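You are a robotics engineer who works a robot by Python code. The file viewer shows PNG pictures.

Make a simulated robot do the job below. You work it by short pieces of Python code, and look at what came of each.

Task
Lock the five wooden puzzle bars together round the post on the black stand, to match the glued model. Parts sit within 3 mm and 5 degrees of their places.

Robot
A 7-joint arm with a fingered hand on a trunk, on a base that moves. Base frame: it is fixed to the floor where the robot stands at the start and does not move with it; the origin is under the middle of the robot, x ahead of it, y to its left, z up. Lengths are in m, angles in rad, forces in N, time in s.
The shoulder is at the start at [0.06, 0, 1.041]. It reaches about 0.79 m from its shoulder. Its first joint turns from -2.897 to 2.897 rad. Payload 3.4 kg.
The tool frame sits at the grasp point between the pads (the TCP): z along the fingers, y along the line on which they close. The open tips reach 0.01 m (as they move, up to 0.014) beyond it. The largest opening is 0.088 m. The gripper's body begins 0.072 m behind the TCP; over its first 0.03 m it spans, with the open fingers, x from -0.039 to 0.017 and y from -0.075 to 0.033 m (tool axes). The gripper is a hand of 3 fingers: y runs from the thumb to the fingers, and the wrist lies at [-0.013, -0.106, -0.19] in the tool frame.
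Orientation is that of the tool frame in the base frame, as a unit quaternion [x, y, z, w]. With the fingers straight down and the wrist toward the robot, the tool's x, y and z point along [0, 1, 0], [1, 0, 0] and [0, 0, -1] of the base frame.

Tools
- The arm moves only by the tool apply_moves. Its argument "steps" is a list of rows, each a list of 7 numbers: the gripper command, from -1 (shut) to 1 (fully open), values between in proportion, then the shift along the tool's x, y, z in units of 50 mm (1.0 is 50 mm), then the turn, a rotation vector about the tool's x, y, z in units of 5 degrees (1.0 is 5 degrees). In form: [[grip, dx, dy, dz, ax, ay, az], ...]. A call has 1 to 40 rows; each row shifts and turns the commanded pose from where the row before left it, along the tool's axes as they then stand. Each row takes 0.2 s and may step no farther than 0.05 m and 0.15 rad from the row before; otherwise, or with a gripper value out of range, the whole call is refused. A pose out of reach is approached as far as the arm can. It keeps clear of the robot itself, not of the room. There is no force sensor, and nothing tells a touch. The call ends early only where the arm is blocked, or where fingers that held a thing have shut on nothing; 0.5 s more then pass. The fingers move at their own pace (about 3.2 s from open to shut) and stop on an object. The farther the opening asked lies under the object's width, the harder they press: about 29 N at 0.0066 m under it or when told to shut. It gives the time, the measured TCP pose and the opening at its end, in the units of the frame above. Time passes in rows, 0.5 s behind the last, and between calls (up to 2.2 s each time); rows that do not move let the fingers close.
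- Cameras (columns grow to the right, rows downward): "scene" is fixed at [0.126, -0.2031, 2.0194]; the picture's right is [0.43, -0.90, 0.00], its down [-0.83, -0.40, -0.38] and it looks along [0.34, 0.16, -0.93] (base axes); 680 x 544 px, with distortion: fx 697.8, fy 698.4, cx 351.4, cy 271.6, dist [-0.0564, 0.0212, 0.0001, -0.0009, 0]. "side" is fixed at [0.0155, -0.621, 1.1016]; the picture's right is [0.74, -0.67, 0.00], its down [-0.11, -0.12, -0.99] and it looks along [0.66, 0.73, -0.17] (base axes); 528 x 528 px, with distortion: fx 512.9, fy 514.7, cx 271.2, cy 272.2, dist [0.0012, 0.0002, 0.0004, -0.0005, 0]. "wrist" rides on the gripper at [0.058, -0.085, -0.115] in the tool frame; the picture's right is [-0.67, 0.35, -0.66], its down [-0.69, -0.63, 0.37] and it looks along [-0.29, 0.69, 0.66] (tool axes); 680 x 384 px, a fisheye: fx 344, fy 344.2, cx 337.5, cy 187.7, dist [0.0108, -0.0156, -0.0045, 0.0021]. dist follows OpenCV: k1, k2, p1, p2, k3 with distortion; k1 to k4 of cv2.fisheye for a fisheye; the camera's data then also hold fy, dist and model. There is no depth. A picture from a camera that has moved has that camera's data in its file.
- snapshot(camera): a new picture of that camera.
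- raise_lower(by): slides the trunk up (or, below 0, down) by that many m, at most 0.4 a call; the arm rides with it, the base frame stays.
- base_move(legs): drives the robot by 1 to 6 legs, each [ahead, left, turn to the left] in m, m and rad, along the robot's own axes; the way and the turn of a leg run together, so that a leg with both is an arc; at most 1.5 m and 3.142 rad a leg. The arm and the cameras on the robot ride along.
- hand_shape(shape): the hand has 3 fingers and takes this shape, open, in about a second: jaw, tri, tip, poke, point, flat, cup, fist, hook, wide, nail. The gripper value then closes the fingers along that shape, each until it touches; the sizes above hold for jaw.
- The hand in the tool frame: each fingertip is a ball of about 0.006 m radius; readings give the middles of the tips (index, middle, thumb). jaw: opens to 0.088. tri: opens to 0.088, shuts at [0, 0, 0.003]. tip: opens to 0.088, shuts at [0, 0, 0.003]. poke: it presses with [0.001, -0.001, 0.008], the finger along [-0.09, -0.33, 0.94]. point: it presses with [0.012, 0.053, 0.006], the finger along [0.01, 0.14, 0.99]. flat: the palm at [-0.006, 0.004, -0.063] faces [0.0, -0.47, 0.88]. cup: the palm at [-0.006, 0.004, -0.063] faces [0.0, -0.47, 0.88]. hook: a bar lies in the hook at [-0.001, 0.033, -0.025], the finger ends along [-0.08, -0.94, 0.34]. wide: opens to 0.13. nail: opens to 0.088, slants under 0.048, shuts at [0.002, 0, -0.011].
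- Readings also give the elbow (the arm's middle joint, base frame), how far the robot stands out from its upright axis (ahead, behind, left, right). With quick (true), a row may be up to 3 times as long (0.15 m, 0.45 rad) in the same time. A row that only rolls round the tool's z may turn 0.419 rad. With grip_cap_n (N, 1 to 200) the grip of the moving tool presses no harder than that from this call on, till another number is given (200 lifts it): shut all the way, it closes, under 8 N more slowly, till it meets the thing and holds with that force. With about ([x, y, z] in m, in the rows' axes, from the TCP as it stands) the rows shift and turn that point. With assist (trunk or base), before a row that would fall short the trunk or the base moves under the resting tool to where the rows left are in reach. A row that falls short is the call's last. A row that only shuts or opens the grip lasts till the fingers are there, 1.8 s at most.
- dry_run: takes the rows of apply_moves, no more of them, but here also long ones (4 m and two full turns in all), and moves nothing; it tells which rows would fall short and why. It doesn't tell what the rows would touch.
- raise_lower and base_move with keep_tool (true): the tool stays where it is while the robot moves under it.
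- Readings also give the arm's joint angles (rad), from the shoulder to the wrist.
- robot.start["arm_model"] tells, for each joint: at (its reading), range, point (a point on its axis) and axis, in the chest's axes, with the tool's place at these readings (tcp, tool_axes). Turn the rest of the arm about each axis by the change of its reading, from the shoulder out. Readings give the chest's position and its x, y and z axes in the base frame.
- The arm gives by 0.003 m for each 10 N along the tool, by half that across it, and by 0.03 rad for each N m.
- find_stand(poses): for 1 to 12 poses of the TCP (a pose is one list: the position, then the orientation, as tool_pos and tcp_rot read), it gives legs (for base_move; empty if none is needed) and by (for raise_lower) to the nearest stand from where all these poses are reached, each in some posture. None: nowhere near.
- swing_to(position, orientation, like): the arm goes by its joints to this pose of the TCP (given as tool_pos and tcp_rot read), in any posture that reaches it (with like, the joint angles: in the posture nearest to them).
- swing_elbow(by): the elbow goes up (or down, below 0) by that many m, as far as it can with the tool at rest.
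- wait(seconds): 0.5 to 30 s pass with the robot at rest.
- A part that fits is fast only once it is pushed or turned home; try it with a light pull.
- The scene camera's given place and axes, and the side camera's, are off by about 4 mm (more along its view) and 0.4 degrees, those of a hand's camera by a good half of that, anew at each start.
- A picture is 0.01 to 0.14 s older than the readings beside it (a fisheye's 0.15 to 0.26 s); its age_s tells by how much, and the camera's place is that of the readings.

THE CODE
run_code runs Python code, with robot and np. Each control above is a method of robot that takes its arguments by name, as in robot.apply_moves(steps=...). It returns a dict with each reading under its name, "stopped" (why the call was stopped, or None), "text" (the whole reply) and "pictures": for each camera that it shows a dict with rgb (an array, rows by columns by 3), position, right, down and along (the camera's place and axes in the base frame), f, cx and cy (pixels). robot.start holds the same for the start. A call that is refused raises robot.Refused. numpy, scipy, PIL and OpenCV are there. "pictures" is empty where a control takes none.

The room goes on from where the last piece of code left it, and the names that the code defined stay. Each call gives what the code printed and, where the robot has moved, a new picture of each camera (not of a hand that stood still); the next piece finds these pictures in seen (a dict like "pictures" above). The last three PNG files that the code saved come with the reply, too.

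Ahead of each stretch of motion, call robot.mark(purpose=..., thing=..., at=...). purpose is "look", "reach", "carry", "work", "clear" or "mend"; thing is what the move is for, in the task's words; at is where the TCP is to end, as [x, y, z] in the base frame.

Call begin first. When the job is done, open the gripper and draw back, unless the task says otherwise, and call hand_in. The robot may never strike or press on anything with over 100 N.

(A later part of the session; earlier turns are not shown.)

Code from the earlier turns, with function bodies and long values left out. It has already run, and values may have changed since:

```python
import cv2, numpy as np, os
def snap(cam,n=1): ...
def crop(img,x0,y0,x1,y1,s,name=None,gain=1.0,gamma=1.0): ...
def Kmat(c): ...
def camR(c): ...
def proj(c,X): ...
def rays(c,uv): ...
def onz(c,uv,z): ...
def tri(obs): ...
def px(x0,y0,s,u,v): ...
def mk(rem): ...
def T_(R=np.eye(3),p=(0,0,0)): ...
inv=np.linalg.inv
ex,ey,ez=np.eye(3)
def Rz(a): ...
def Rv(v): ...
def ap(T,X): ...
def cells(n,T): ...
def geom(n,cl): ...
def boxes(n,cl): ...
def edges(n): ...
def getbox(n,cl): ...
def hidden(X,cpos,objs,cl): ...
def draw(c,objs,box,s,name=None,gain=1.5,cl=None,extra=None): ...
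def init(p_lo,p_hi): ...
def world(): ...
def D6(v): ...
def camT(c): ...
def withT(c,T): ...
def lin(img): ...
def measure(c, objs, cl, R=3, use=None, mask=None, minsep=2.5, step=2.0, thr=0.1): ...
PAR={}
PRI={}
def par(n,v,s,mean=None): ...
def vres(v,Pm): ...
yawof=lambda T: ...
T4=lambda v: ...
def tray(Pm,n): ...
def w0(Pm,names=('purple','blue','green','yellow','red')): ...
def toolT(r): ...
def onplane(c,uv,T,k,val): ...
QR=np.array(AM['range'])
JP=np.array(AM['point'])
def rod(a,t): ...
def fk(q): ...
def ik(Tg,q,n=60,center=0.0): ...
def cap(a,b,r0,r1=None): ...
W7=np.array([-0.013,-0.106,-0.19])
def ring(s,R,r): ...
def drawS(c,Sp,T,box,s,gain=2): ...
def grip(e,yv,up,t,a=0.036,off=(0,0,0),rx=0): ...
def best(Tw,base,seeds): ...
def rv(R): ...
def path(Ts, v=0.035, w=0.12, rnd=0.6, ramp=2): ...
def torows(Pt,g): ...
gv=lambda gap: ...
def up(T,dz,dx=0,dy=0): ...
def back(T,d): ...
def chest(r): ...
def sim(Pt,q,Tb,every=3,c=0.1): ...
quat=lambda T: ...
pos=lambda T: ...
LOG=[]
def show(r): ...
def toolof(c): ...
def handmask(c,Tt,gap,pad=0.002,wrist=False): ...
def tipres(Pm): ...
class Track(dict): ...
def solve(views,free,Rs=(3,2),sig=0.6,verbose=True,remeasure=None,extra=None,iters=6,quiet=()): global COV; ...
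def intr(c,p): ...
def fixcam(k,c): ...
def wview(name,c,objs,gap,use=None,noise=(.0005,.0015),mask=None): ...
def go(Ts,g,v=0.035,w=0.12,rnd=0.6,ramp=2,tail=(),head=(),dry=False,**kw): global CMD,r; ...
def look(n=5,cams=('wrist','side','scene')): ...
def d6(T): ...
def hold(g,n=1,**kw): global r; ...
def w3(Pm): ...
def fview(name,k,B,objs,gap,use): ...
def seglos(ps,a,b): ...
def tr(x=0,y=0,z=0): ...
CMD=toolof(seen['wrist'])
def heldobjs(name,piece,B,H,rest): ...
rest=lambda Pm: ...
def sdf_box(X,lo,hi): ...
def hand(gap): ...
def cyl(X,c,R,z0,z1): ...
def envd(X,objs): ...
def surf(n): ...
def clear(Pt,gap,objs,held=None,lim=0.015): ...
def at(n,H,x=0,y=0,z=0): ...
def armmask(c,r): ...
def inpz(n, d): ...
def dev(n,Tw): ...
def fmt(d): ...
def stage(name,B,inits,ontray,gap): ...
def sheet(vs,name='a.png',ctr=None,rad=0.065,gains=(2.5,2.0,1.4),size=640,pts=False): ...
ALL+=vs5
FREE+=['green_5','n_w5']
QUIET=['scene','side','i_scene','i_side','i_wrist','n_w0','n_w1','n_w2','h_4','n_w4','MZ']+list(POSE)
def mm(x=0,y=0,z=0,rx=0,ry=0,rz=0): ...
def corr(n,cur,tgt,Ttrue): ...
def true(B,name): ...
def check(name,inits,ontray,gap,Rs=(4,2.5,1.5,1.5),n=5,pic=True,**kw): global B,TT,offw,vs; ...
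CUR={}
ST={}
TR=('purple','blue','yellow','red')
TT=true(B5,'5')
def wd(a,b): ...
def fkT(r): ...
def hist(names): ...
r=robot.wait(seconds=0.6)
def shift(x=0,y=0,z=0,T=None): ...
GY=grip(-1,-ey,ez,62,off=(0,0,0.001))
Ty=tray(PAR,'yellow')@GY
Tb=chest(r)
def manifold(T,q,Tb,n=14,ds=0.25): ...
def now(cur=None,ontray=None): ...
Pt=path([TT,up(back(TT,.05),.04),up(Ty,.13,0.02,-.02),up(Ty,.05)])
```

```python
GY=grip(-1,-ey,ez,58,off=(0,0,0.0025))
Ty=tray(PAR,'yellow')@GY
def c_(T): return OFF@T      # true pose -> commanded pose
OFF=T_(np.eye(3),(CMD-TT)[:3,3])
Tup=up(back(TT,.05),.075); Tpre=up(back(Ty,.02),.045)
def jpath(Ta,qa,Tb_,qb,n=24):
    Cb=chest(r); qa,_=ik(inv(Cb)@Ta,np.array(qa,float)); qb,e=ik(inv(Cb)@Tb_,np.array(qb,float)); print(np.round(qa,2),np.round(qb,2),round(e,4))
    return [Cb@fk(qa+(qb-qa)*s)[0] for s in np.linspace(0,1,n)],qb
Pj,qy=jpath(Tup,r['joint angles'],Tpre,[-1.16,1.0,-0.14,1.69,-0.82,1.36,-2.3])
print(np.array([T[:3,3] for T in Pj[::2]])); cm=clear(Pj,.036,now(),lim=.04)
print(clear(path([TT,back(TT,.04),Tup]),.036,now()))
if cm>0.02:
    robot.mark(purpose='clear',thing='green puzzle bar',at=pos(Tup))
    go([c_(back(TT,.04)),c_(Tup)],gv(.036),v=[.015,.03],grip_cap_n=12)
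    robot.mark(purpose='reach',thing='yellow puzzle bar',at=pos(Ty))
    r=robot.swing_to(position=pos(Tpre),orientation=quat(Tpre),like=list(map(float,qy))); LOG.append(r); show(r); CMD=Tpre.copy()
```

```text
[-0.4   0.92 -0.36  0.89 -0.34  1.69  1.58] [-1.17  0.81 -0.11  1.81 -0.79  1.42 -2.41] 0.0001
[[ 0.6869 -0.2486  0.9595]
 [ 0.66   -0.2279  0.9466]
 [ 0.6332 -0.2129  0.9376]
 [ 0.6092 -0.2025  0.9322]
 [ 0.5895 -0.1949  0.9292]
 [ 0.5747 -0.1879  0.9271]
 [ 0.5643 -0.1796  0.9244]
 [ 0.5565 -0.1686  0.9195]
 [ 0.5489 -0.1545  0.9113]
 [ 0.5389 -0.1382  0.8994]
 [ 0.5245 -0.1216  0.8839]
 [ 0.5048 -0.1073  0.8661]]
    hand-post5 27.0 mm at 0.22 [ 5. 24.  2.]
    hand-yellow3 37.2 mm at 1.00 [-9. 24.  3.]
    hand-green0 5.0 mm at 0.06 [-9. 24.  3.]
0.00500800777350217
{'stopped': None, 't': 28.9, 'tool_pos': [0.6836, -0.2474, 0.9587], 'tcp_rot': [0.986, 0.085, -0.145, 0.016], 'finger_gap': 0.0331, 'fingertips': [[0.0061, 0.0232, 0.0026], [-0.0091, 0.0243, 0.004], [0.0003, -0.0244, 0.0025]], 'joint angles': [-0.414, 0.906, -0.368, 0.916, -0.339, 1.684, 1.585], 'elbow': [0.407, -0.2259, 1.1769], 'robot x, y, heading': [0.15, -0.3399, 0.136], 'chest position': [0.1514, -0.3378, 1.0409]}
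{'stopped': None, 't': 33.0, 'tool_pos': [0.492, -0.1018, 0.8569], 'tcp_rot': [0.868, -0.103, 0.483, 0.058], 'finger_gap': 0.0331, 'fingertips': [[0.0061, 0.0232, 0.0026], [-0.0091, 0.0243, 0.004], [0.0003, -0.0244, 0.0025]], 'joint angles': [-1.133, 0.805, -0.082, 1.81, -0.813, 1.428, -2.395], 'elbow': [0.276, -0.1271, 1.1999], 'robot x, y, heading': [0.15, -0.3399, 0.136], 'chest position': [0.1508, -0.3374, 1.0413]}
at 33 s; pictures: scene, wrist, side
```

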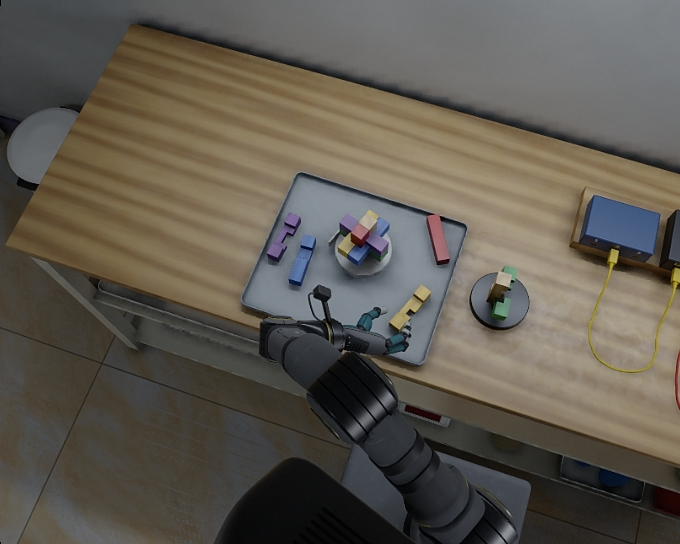

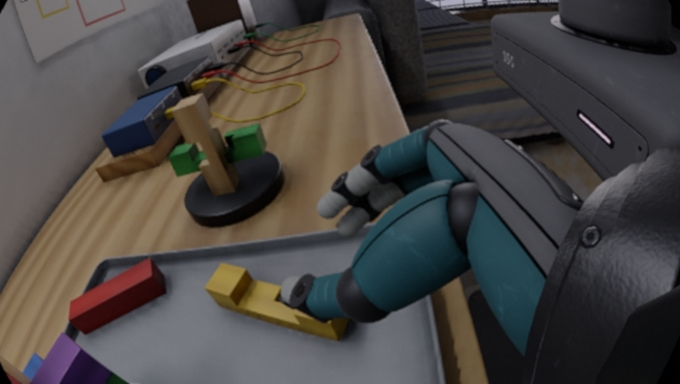

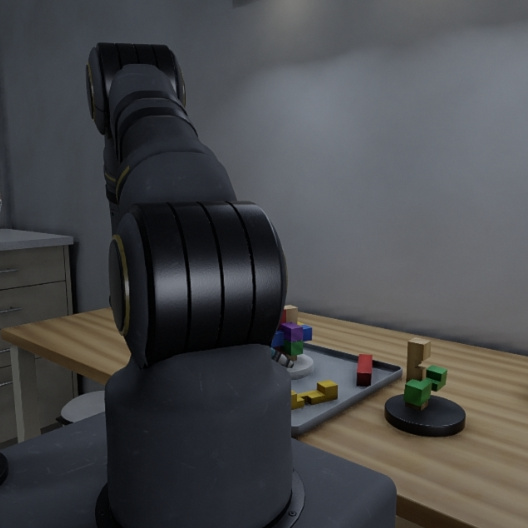

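```python
offw=np.array([.001,-.001,0])
check('15',{'green':CUR['green']},TR,.036,Rs=(8,4,2.5,1.5))
hist(['15'])
ALL+=vs; FREE+=['green_15','n_w15']; QUIET+=['green_5','n_w5']
solve(ALL,FREE,Rs=(1.5,),extra=tipres,quiet=QUIET); print(fmt(PAR['green_15'])); TT=true(B,'15'); print((TT-CMD)[:3,3])
draw(vs[0]['cam'](PAR),vs[0]['objs'](PAR),(0,80,450,384),4,'b.png',2)
```

```text
actual-cmd mm [ 1.27 -0.42  0.95] mrad [-0.  -0.7  2.1]
w15 473 0.15; sd15 190 0.11; sc15 64 0.11; 
green [ 0.06 -1.03 -0.45  4.64  0.03  1.79] +- [0.16 0.13 0.12 0.54 0.15 0.18]
true-read [ 1.28 -0.03  0.35] true-cmd [ 2.55 -0.45  1.29]
15 vision [ 2.46 -0.81  1.29  3.39 -6.83 -0.4 ] fk [ 0.94 -0.51  0.11 -1.66 -0.02  0.5 ] cam [ 1.2  -0.6   0.95 -0.15 -0.71  2.07] tcp [-0.87  0.05  0.13 -2.37 -2.73  1.56]
scene 348 0.17; side 527 0.14; w0 308 0.13; w1 475 0.14; w2 260 0.16; w4 615 0.16; sd4 59 0.20; sc4 59 0.20; w5 290 0.16; sd5 182 0.14; sc5 54 0.13; w15 471 0.13; sd15 190 0.11; sc15 64 0.08; 
wrist [ 0.6   2.07 -0.54 -1.49 -0.07 -2.98] +- [0.6 0.6 1.2 1.8 1.9 1.1]
zb [795.28] +- [1.]
PZ [ 635.57 -257.26  843.88  140.58] +- [0.8 0.8 1.  4.4]
cl [0.24 0.31 0.28] +- [0.  0.1 0. ]
green_15 [ 0.14 -0.97 -0.48 80.6   1.28 35.09] +- [0.2 0.1 0.1 9.6 2.7 5.3]
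n_w15 [ 0.91 -0.29  0.27 -0.23  3.29  5.12] +- [0.9 0.8 0.7 2.  1.4 1.2]
[ 0.14 -0.97 -0.48  4.62  0.07  2.01]
[ 0.002  -0.0003  0.0016]
at 33 s; pictures: a.png, b.png
```

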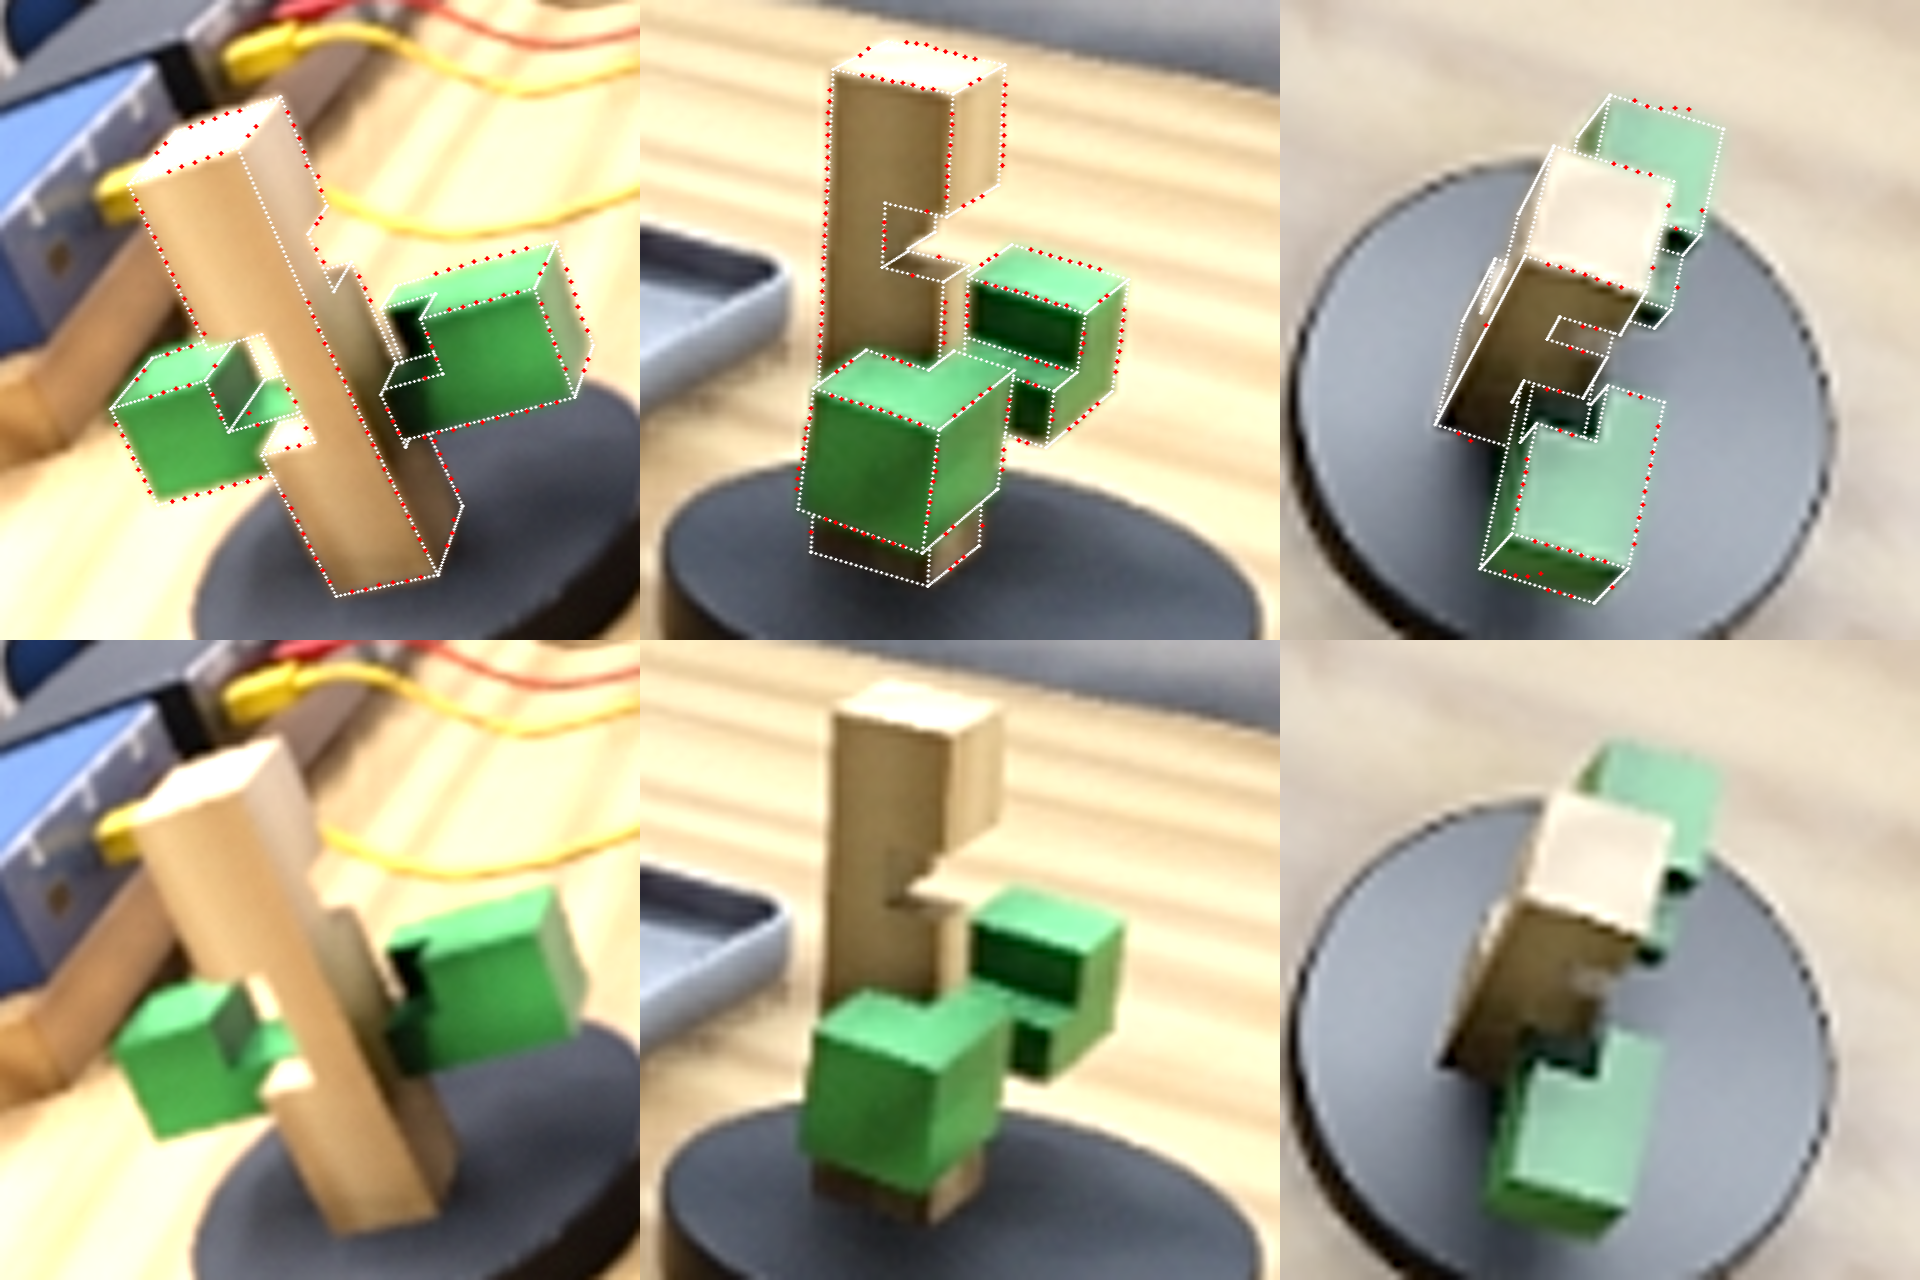

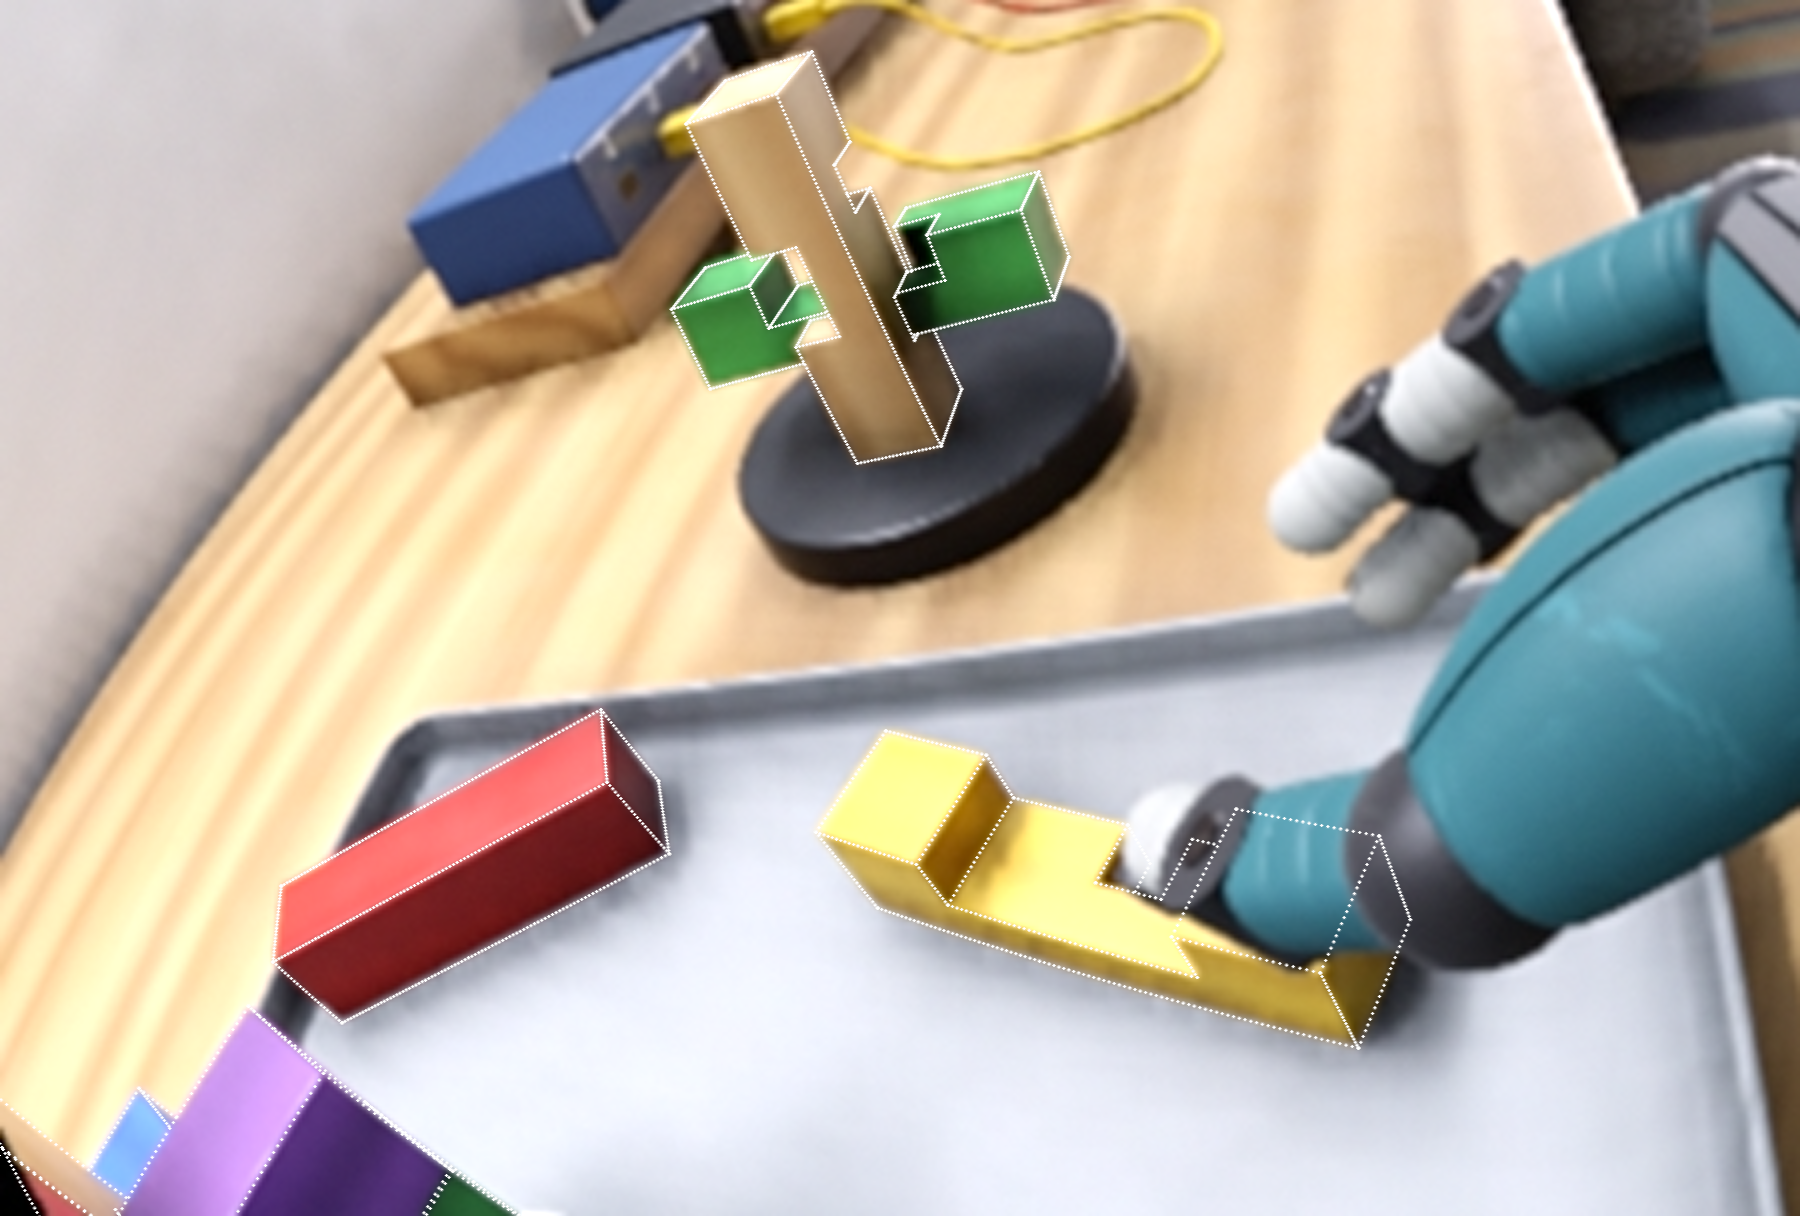

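```python
def setoff(dz=0):
    global OFF; OFF=T_(np.eye(3),(CMD-TT)[:3,3]+[0,0,dz])
setoff(0.0005); Ty=tray(PAR,'yellow')@GY
go([c_(up(back(Ty,.004),.014)),c_(Ty)],gv(.036),v=[.018,.008],ramp=1,tail=[gv(.036)])
check('16',{'green':CUR['green']},TR,.036,Rs=(6,3,2,1.5),pic=False)
print(ap(inv(tray(PAR,'yellow'))@TT,np.array(r['fingertips']))*1000)
draw(vs[0]['cam'](PAR),vs[0]['objs'](PAR),(100,80,450,384),4,'b.png',2,extra=ap(TT,np.array(r['fingertips'])))
```

```text
{'stopped': None, 't': 34.8, 'tool_pos': [0.5068, -0.1051, 0.8], 'tcp_rot': [0.868, -0.103, 0.483, 0.058], 'finger_gap': 0.0331, 'fingertips': [[0.0061, 0.0232, 0.0026], [-0.0091, 0.0243, 0.004], [0.0003, -0.0244, 0.0025]], 'joint angles': [-1.1, 0.988, -0.086, 1.716, -0.84, 1.349, -2.342], 'elbow': [0.289, -0.1101, 1.1584], 'robot x, y, heading': [0.15, -0.3399, 0.136], 'chest position': [0.1508, -0.3373, 1.0413]}
actual-cmd mm [1.19 0.53 1.32] mrad [-0.  -0.6  2.6]
w16 510 0.15; sd16 191 0.10; sc16 60 0.10; 
green [ 0.03 -1.05 -0.44  4.35  0.05  1.98] +- [0.14 0.13 0.11 0.54 0.14 0.18]
true-read [ 0.88 -0.64  1.75] true-cmd [ 2.06 -0.11  3.06]
[[-31.9826 -22.9882  11.5474]
 [-38.826  -24.0964  -2.0963]
 [-35.3069  24.606    6.7353]]
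at 35 s; pictures: scene, wrist, side, b.png
```

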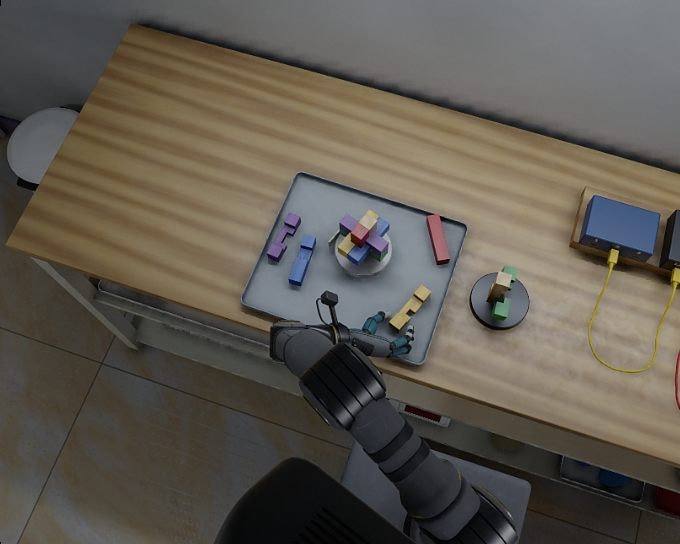

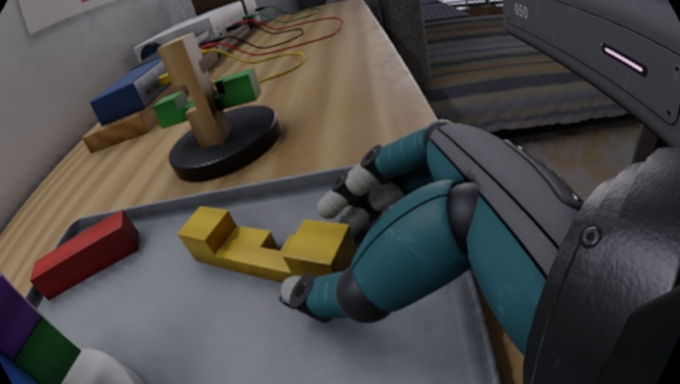

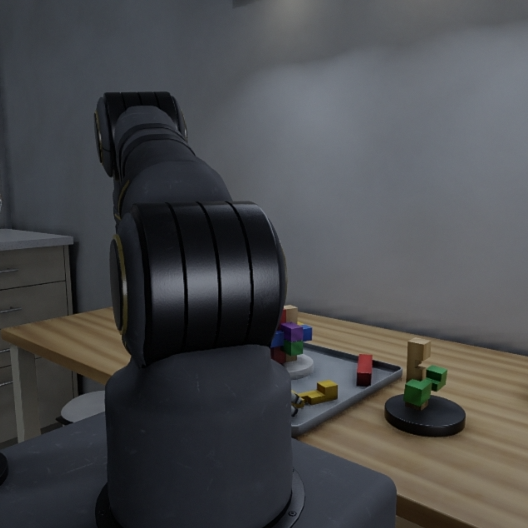

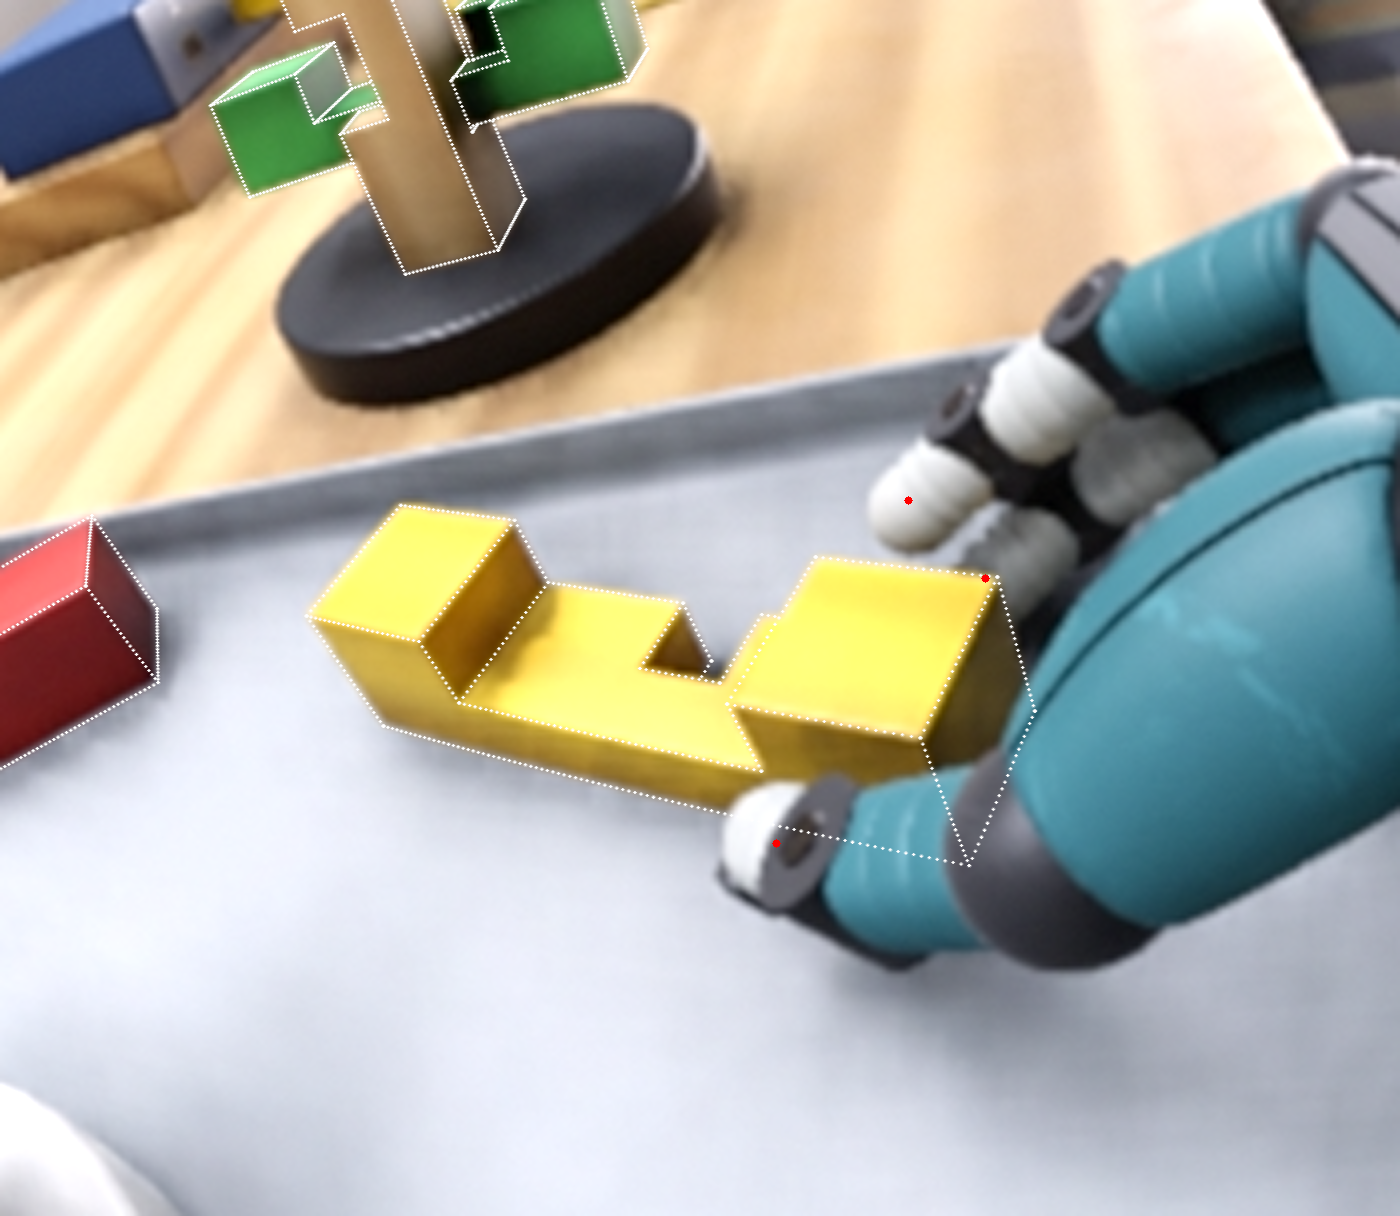

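```python
go([up(CMD,-.0024,-.0005,-.0002)],gv(.036),v=.003,ramp=0,tail=[gv(.036),-1,-1,-1],grip_cap_n=12)
def checkheld(name,piece,Tp,inits,ontray,gap=.02,Rs=(6,3,2,1.5),box=(100,80,450,384),pic='b.png',fixed=True):
    global offw,B,vs,TT,HH,TP
    B=look(4); par('h_'+name,np.zeros(6),[.005]*3+[.1]*3)
    if callable(Tp): Tp=Tp(up(B['T'],offw[2],offw[0],offw[1]))
    cur=dict(inits); objs=lambda Pm:[(piece,Tp@D6(Pm['h_'+name]))]+[(n,T4(Pm['PZ'])@inpz(n,d)) for n,d in cur.items()]+w0(Pm,ontray)
    vw=wview('w'+name,B['wrist'],objs,gap,noise=(.0015,.003)); PAR['n_w'+name][:3]=B['T'][:3,:3].T@offw; PRI['n_w'+name][0][:3]=PAR['n_w'+name][:3]
    vs=[vw,fview('sd'+name,'side',B,objs,gap,[0]),fview('sc'+name,'scene',B,objs,gap,[0])]
    for v in vs[1:]: v['mask']=v['mask']|armmask(v['cam'](PAR),B['r']); v['step']=1.5
    solve(vs if fixed else vs[:1],['h_'+name,'n_w'+name],Rs=Rs,quiet=['n_w'+name])
    TT=true(B,name); offw=TT[:3,3]-B['T'][:3,3]; TP=objs(PAR)[0][1]; HH=inv(TT)@TP; ST[name]=(B,vs)
    print('true-cmd',np.round((TT-CMD)[:3,3]*1000,2),'tips on piece',np.round(ap(inv(HH),np.array(r['fingertips']))*1000,1).tolist())
    if pic: draw(vs[0]['cam'](PAR),objs(PAR),box,4,pic,2,extra=ap(TT,np.array(r['fingertips'])))
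TR=('purple','blue','red')
checkheld('17','yellow',tray(PAR,'yellow'),CUR,TR)
```

```text
{'stopped': None, 't': 37.0, 'tool_pos': [0.507, -0.1057, 0.7995], 'tcp_rot': [0.868, -0.103, 0.483, 0.059], 'finger_gap': 0.0177, 'fingertips': [[0.0048, 0.0137, 0.0028], [-0.009, 0.0153, 0.0025], [0.0, -0.0169, 0.0027]], 'joint angles': [-1.1, 0.995, -0.084, 1.71, -0.84, 1.353, -2.34], 'elbow': [0.2881, -0.1049, 1.1554], 'robot x, y, heading': [0.15, -0.3399, 0.136], 'chest position': [0.1506, -0.3376, 1.0413]}
actual-cmd mm [1.35 0.32 2.26] mrad [-0.9 -4.   2.5]
w17 497 0.13; sd17 82 0.11; sc17 37 0.17; 
h_17 [ 0.15  0.69  0.15  0.83  0.79 39.45] +- [0.2 0.2 0.2 4.3 3.1 2.6]
true-cmd [ 2.16 -0.47  3.48] tips on piece [[-33.5, -13.5, 8.2], [-41.1, -14.9, -3.3], [-35.1, 17.2, 4.2]]
at 37 s; pictures: scene, wrist, side, b.png
```

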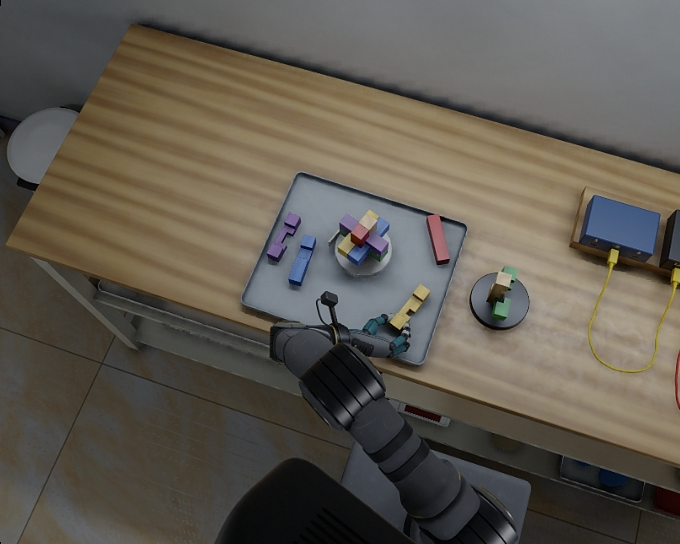

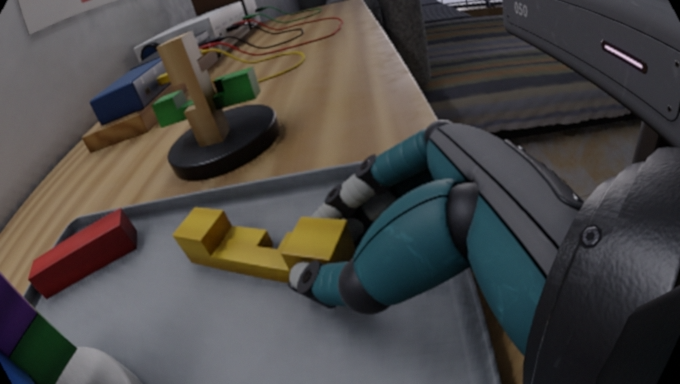

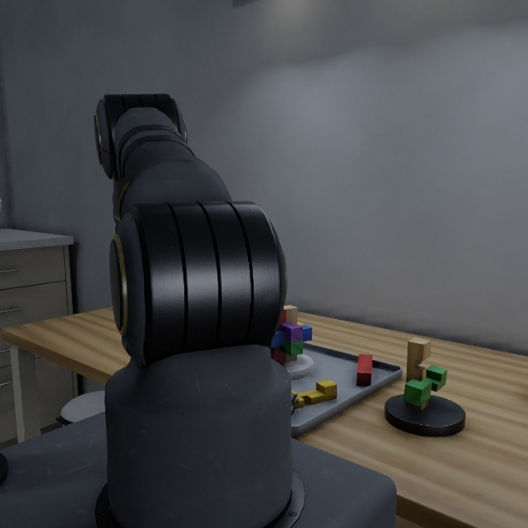

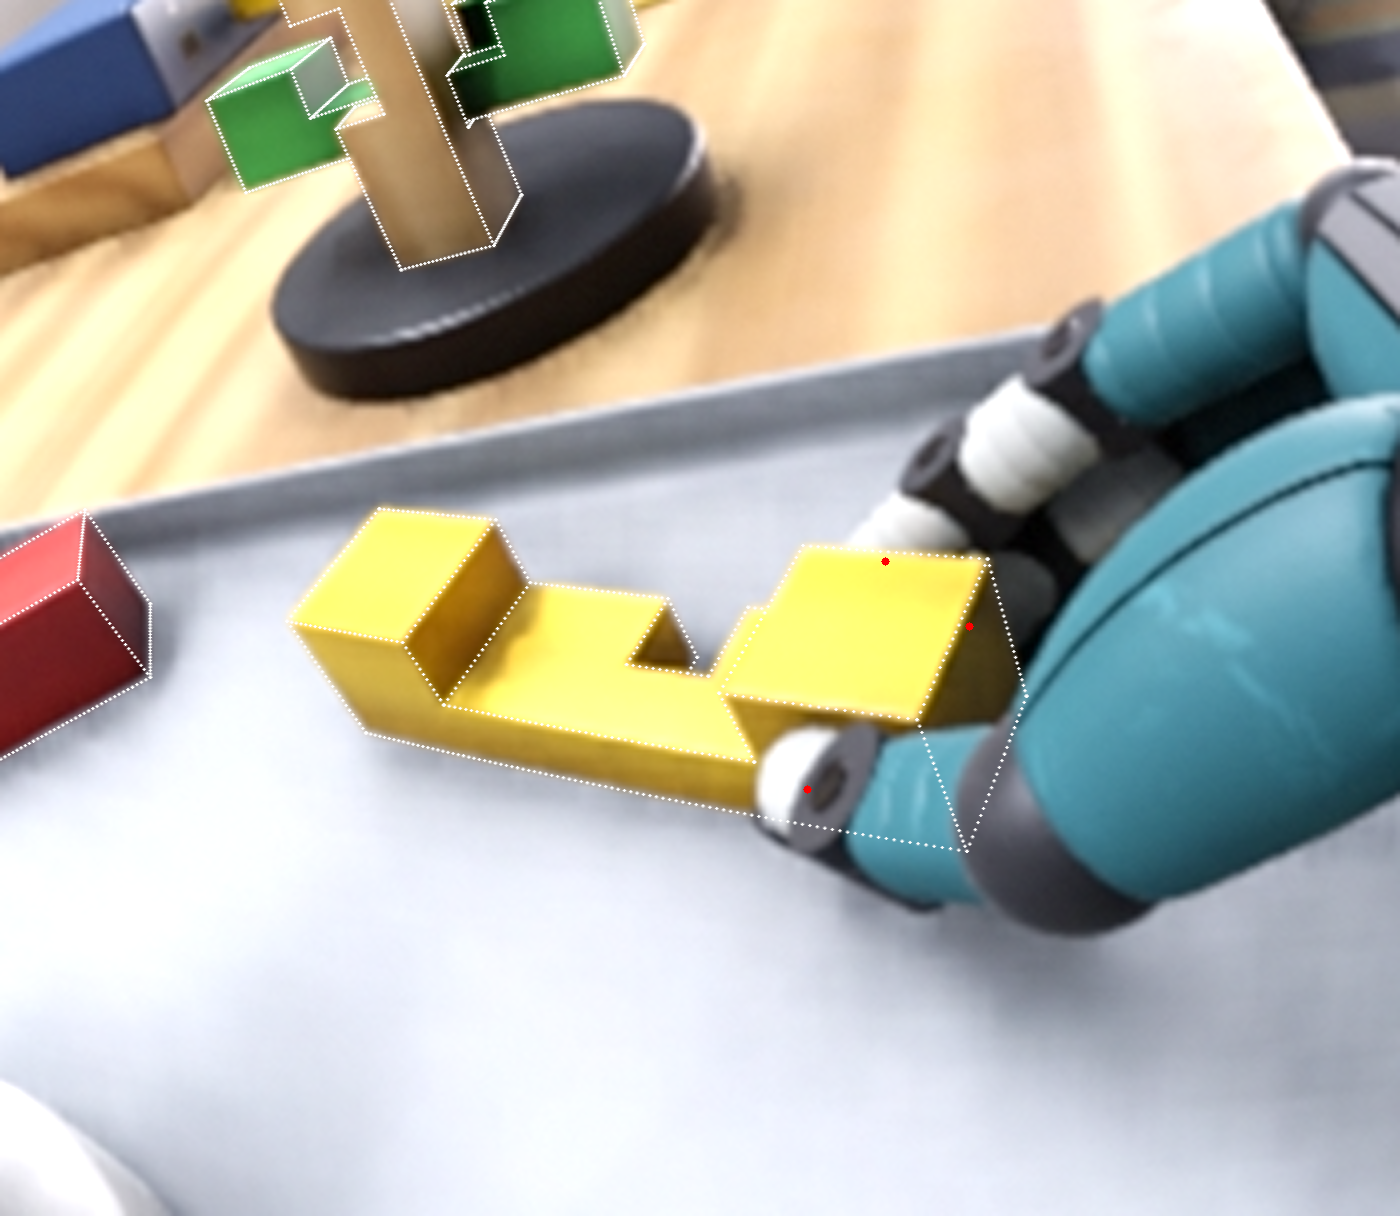

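```python
def mixT(Ta,Tb_,s,p=None):
    T=T_(Ta[:3,:3]@Rv(s*rv(Ta[:3,:3].T@Tb_[:3,:3])),Ta[:3,3]*(1-s)+Tb_[:3,3]*s)
    if p is not None: T[:3,3]=p
    return T
setoff()
Te=at('yellow',HH,0,-74,8)
Ws=[up(TT,.045),mixT(TT,Te,.45,(0.54,-0.25,0.93)),mixT(TT,Te,.92,(0.625,-0.385,0.905)),Te]
Pt=go([c_(T) for T in Ws],-1,v=[.02,.035,.035,.015],dry=True)
clear([inv(OFF)@T for T in Pt[2:]],.019,now(),('yellow',HH),lim=.03); sim(Pt,r['joint angles'],chest(r))
for p in [(0,-59.5,-4),(-14,-30,16),(0,0,14),(0,0,-1)]:
    print(p); clear([at('yellow',HH,*p)],.034 if p[2]==-1 else .019,now())
```

```text
26 would fall short: row 11, 12, 13, 14, 15, 16, 17, 18, 19, 20, 21, 22, 23, 24, 25, 26 (row 11: joint 4, 7 at its end (1 is at the shoulder); short by 0.018 m and 0.105 rad; no clear posture reaches the last pose from here; it does with the base 0.1 m ahead and 0.0 to the left; it does with the tool turned by [0.0, -0.017, -0.524] rad about the base axes; with assist the robot looks for a place from which the rows are in reach)
fingertips at the last pose, as now bent (base frame): [[0.645, -0.364, 0.835], [0.634, -0.373, 0.834], [0.64, -0.366, 0.866]]
    hand-table 25.1 mm at 0.00 [-9. 16.  3.]
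    hand-floor 22.1 mm at 0.00 [-9. 16.  3.]
    hand-rim 22.7 mm at 0.00 [-15.  36. -28.]
    piece-table 22.7 mm at 0.00 [ 48. -12. -12.]
    piece-floor 19.7 mm at 0.00 [ 48. -12. -12.]
    piece-rim 26.6 mm at 0.00 [ 48. -12. -12.]
    piece-post4 -0.6 mm at 0.69 [ 48. -12.  12.]
    piece-green0 11.8 mm at 1.00 [ 48.  -9. -12.]
0 [-1.09  1.   -0.07  1.71 -0.85  1.36 -2.33] 0.0
3 [-1.06  0.86 -0.03  1.8  -0.88  1.39 -2.36] 0.0
6 [-0.89  0.43  0.01  2.22 -1.04  1.07 -2.49] 0.0
9 [-0.63  0.   -0.06  2.51 -1.05  0.66 -2.96] 0.0
12 [-1.63 -1.15 -1.29  2.5  -1.46  1.23 -3.  ] 0.1222
15 [-1.49 -1.47 -1.33  2.3  -1.41  1.4  -3.  ] 0.2749
18 [-1.43 -1.47 -1.31  2.04 -1.25  1.51 -3.  ] 0.4057
21 [-1.54 -1.47 -1.18  1.71 -1.13  1.71 -3.  ] 0.4872
24 [-1.61 -1.47 -1.2   1.61 -1.09  1.7  -3.  ] 0.5175
26 [-1.63 -1.47 -1.21  1.57 -1.07  1.7  -3.  ] 0.5279
(0, -59.5, -4)
(-14, -30, 16)
(0, 0, 14)
(0, 0, -1)
    hand-stand 6.8 mm at 0.00 [-13.  35. -15.]
at 37 s; pictures: scene, wrist, side
```

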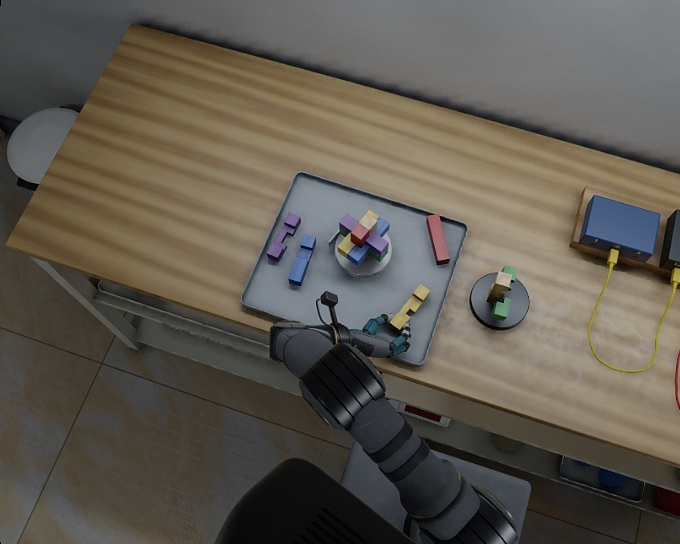

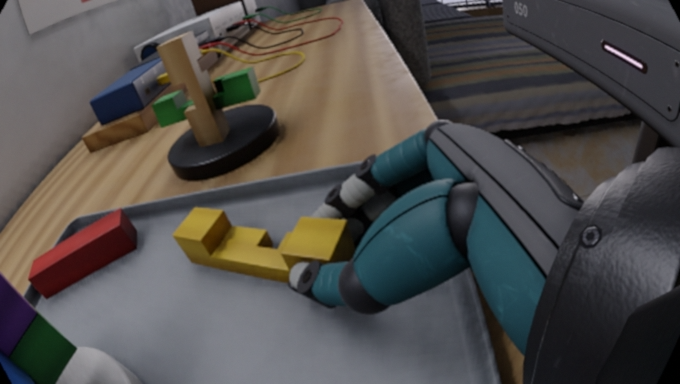

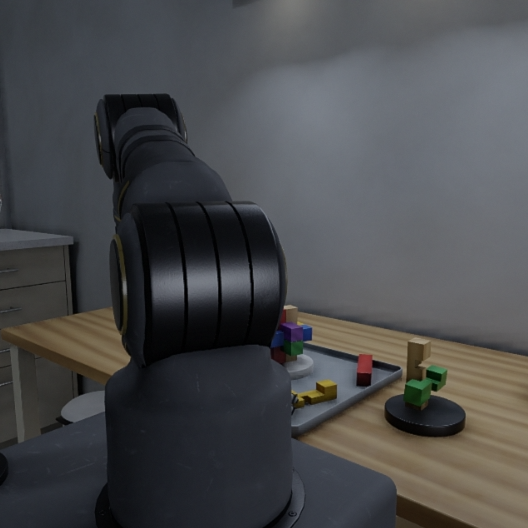

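```python
def atd(n,H,*d): return T4(PAR['PZ'])@inpz(n,mm(*d))@inv(H)
Cb=chest(r); qs=np.array([0.57,1.26,0.42,0.97,0.22,1.65,0.74])
for d in [(12,-72,-11,0,-30),(12,-59,-11,0,-30),(-10,-58,22,0,-25),(-18,-25,20,0,-10),(-15,3,16),(0,0,14),(0,0,-1),(0,-20,-1),(5,-25,10)]:
    T=atd('yellow',HH,*d); q,e=ik(inv(Cb)@T,qs,40,0.2); print(d,np.round(q,2),round(e,4),np.linalg.norm(ap(T,W7)-ap(Cb,JP[1])))
Te=atd('yellow',HH,12,-72,-11,0,-30); Tm=atd('yellow',HH,0,-85,45,0,-32)
Pj,qe=jpath(up(TT,.06),r['joint angles'],Tm,[0.5,1.0,0.2,1.3,0.22,1.3,0.3])
print(np.array([T[:3,3] for T in Pj[::2]])); clear(Pj,.019,now(),('yellow',HH),lim=.04)
```

```text
(12, -72, -11, 0, -30) [0.77 1.18 0.48 1.04 0.16 1.39 0.28] 0.0 0.5303442596651903
(12, -59, -11, 0, -30) [0.76 1.16 0.48 1.09 0.17 1.35 0.29] 0.0 0.5240323359768863
(-10, -58, 22, 0, -25) [0.79 1.05 0.49 1.19 0.16 1.42 0.36] 0.0 0.5123949075787226
(-18, -25, 20, 0, -10) [0.68 1.12 0.47 1.1  0.13 1.58 0.58] 0.0 0.5233143373521798
(-15, 3, 16) [0.59 1.22 0.46 0.98 0.13 1.7  0.74] 0.0 0.5367420129304512
(0, 0, 14) [0.54 1.3  0.46 0.81 0.13 1.77 0.75] 0.0 0.5519748402552392
(0, 0, -1) [0.53 1.34 0.44 0.79 0.13 1.76 0.74] 0.0 0.5541167622835044
(0, -20, -1) [0.54 1.39 0.43 0.68 0.12 1.82 0.72] 0.0 0.561305683437817
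(5, -25, 10) [0.52 1.41 0.43 0.6  0.12 1.88 0.73] 0.0 0.5661877228225068
[-1.1   0.8  -0.09  1.81 -0.84  1.42 -2.42] [0.71 0.98 0.27 1.14 0.37 1.46 0.17] 0.0
[[ 0.5088 -0.1062  0.8611]
 [ 0.5225 -0.1423  0.8546]
 [ 0.5297 -0.1764  0.8479]
 [ 0.5317 -0.2063  0.8415]
 [ 0.531  -0.2306  0.8359]
 [ 0.5304 -0.249   0.8317]
 [ 0.5328 -0.2622  0.8298]
 [ 0.5407 -0.2727  0.8312]
 [ 0.5555 -0.2837  0.8365]
 [ 0.5771 -0.2991  0.8463]
 [ 0.6037 -0.3228  0.861 ]
 [ 0.632  -0.3577  0.8806]]
    hand-rim 17.2 mm at 0.32 [-15.  36. -28.]
    piece-rim 28.5 mm at 0.21 [-48. -12. -12.]
    piece-green0 -0.8 mm at 0.22 [ 48.  12. -12.]
    piece-post4 16.6 mm at 0.96 [ 48. -12.  12.]
    piece-stand 30.4 mm at 0.67 [-48. -12. -12.]
    hand-floor 29.5 mm at 0.33 [-15.  36. -28.]
    hand-table 18.0 mm at 0.52 [-15.  36. -28.]
    piece-table 20.4 mm at 0.61 [ 48. -12. -12.]
    hand-green0 -16.9 mm at 0.75 [ 11.  31. -27.]
    hand-post4 -12.9 mm at 0.65 [-14. -29. -90.]
    hand-stand 7.1 mm at 0.65 [-15.  36. -28.]
at 37 s; pictures: none, as the robot has not moved
```

```python
def jarc(Ta,qa,Tb_,qb,bump,n=9):
    Cb=chest(r); qa,_=ik(inv(Cb)@Ta,np.array(qa,float)); qb,e=ik(inv(Cb)@Tb_,np.array(qb,float)); print(np.round(qa,2),np.round(qb,2),round(e,4))
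    return [Cb@fk(qa+(qb-qa)*s+np.array(bump)*np.sin(np.pi*s))[0] for s in np.linspace(0,1,n)]
Tm=atd('yellow',HH,5,-85,55,0,-32); Te=atd('yellow',HH,12,-73,-8,0,-30)
Ws=jarc(up(TT,.07),r['joint angles'],Tm,[0.5,1.0,0.2,1.3,0.22,1.3,0.3],[0.1,-.27,0,0,0,0,0])+[Te]
print(np.array([T[:3,3] for T in Ws]))
vv_=[.022]+[.035]*8+[.018]
Pt=go([c_(T) for T in Ws],-1,v=vv_,w=.135,dry=True)
clear([inv(OFF)@T for T in Pt[2:]],.019,now(),('yellow',HH),lim=.04); sim(Pt,r['joint angles'],chest(r))
```

```text
[-1.1   0.77 -0.09  1.82 -0.84  1.43 -2.43] [0.7  0.98 0.27 1.11 0.37 1.48 0.19] 0.0
[[ 0.5089 -0.1061  0.8711]
 [ 0.5429 -0.1544  0.895 ]
 [ 0.5642 -0.2038  0.9161]
 [ 0.5752 -0.2468  0.9299]
 [ 0.5817 -0.2793  0.9348]
 [ 0.5901 -0.3026  0.9314]
 [ 0.6041 -0.3216  0.9222]
 [ 0.625  -0.3442  0.9111]
 [ 0.6504 -0.3793  0.9022]
 [ 0.6557 -0.3664  0.839 ]]
Traceback (most recent call last):
  File "code39", line 9, in <module>
    Pt=go([c_(T) for T in Ws],-1,v=vv_,w=.135,dry=True)
  File "code13", line 23, in go
    if dry: print(len(rows),robot.dry_run(steps=rows)['text']); return Pt
                            ~~~~~~~~~~~~~^^^^^^^^^^^^
Refused: the rows must be a list of 1 to 40 entries
at 37 s; pictures: none, as the robot has not moved
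```

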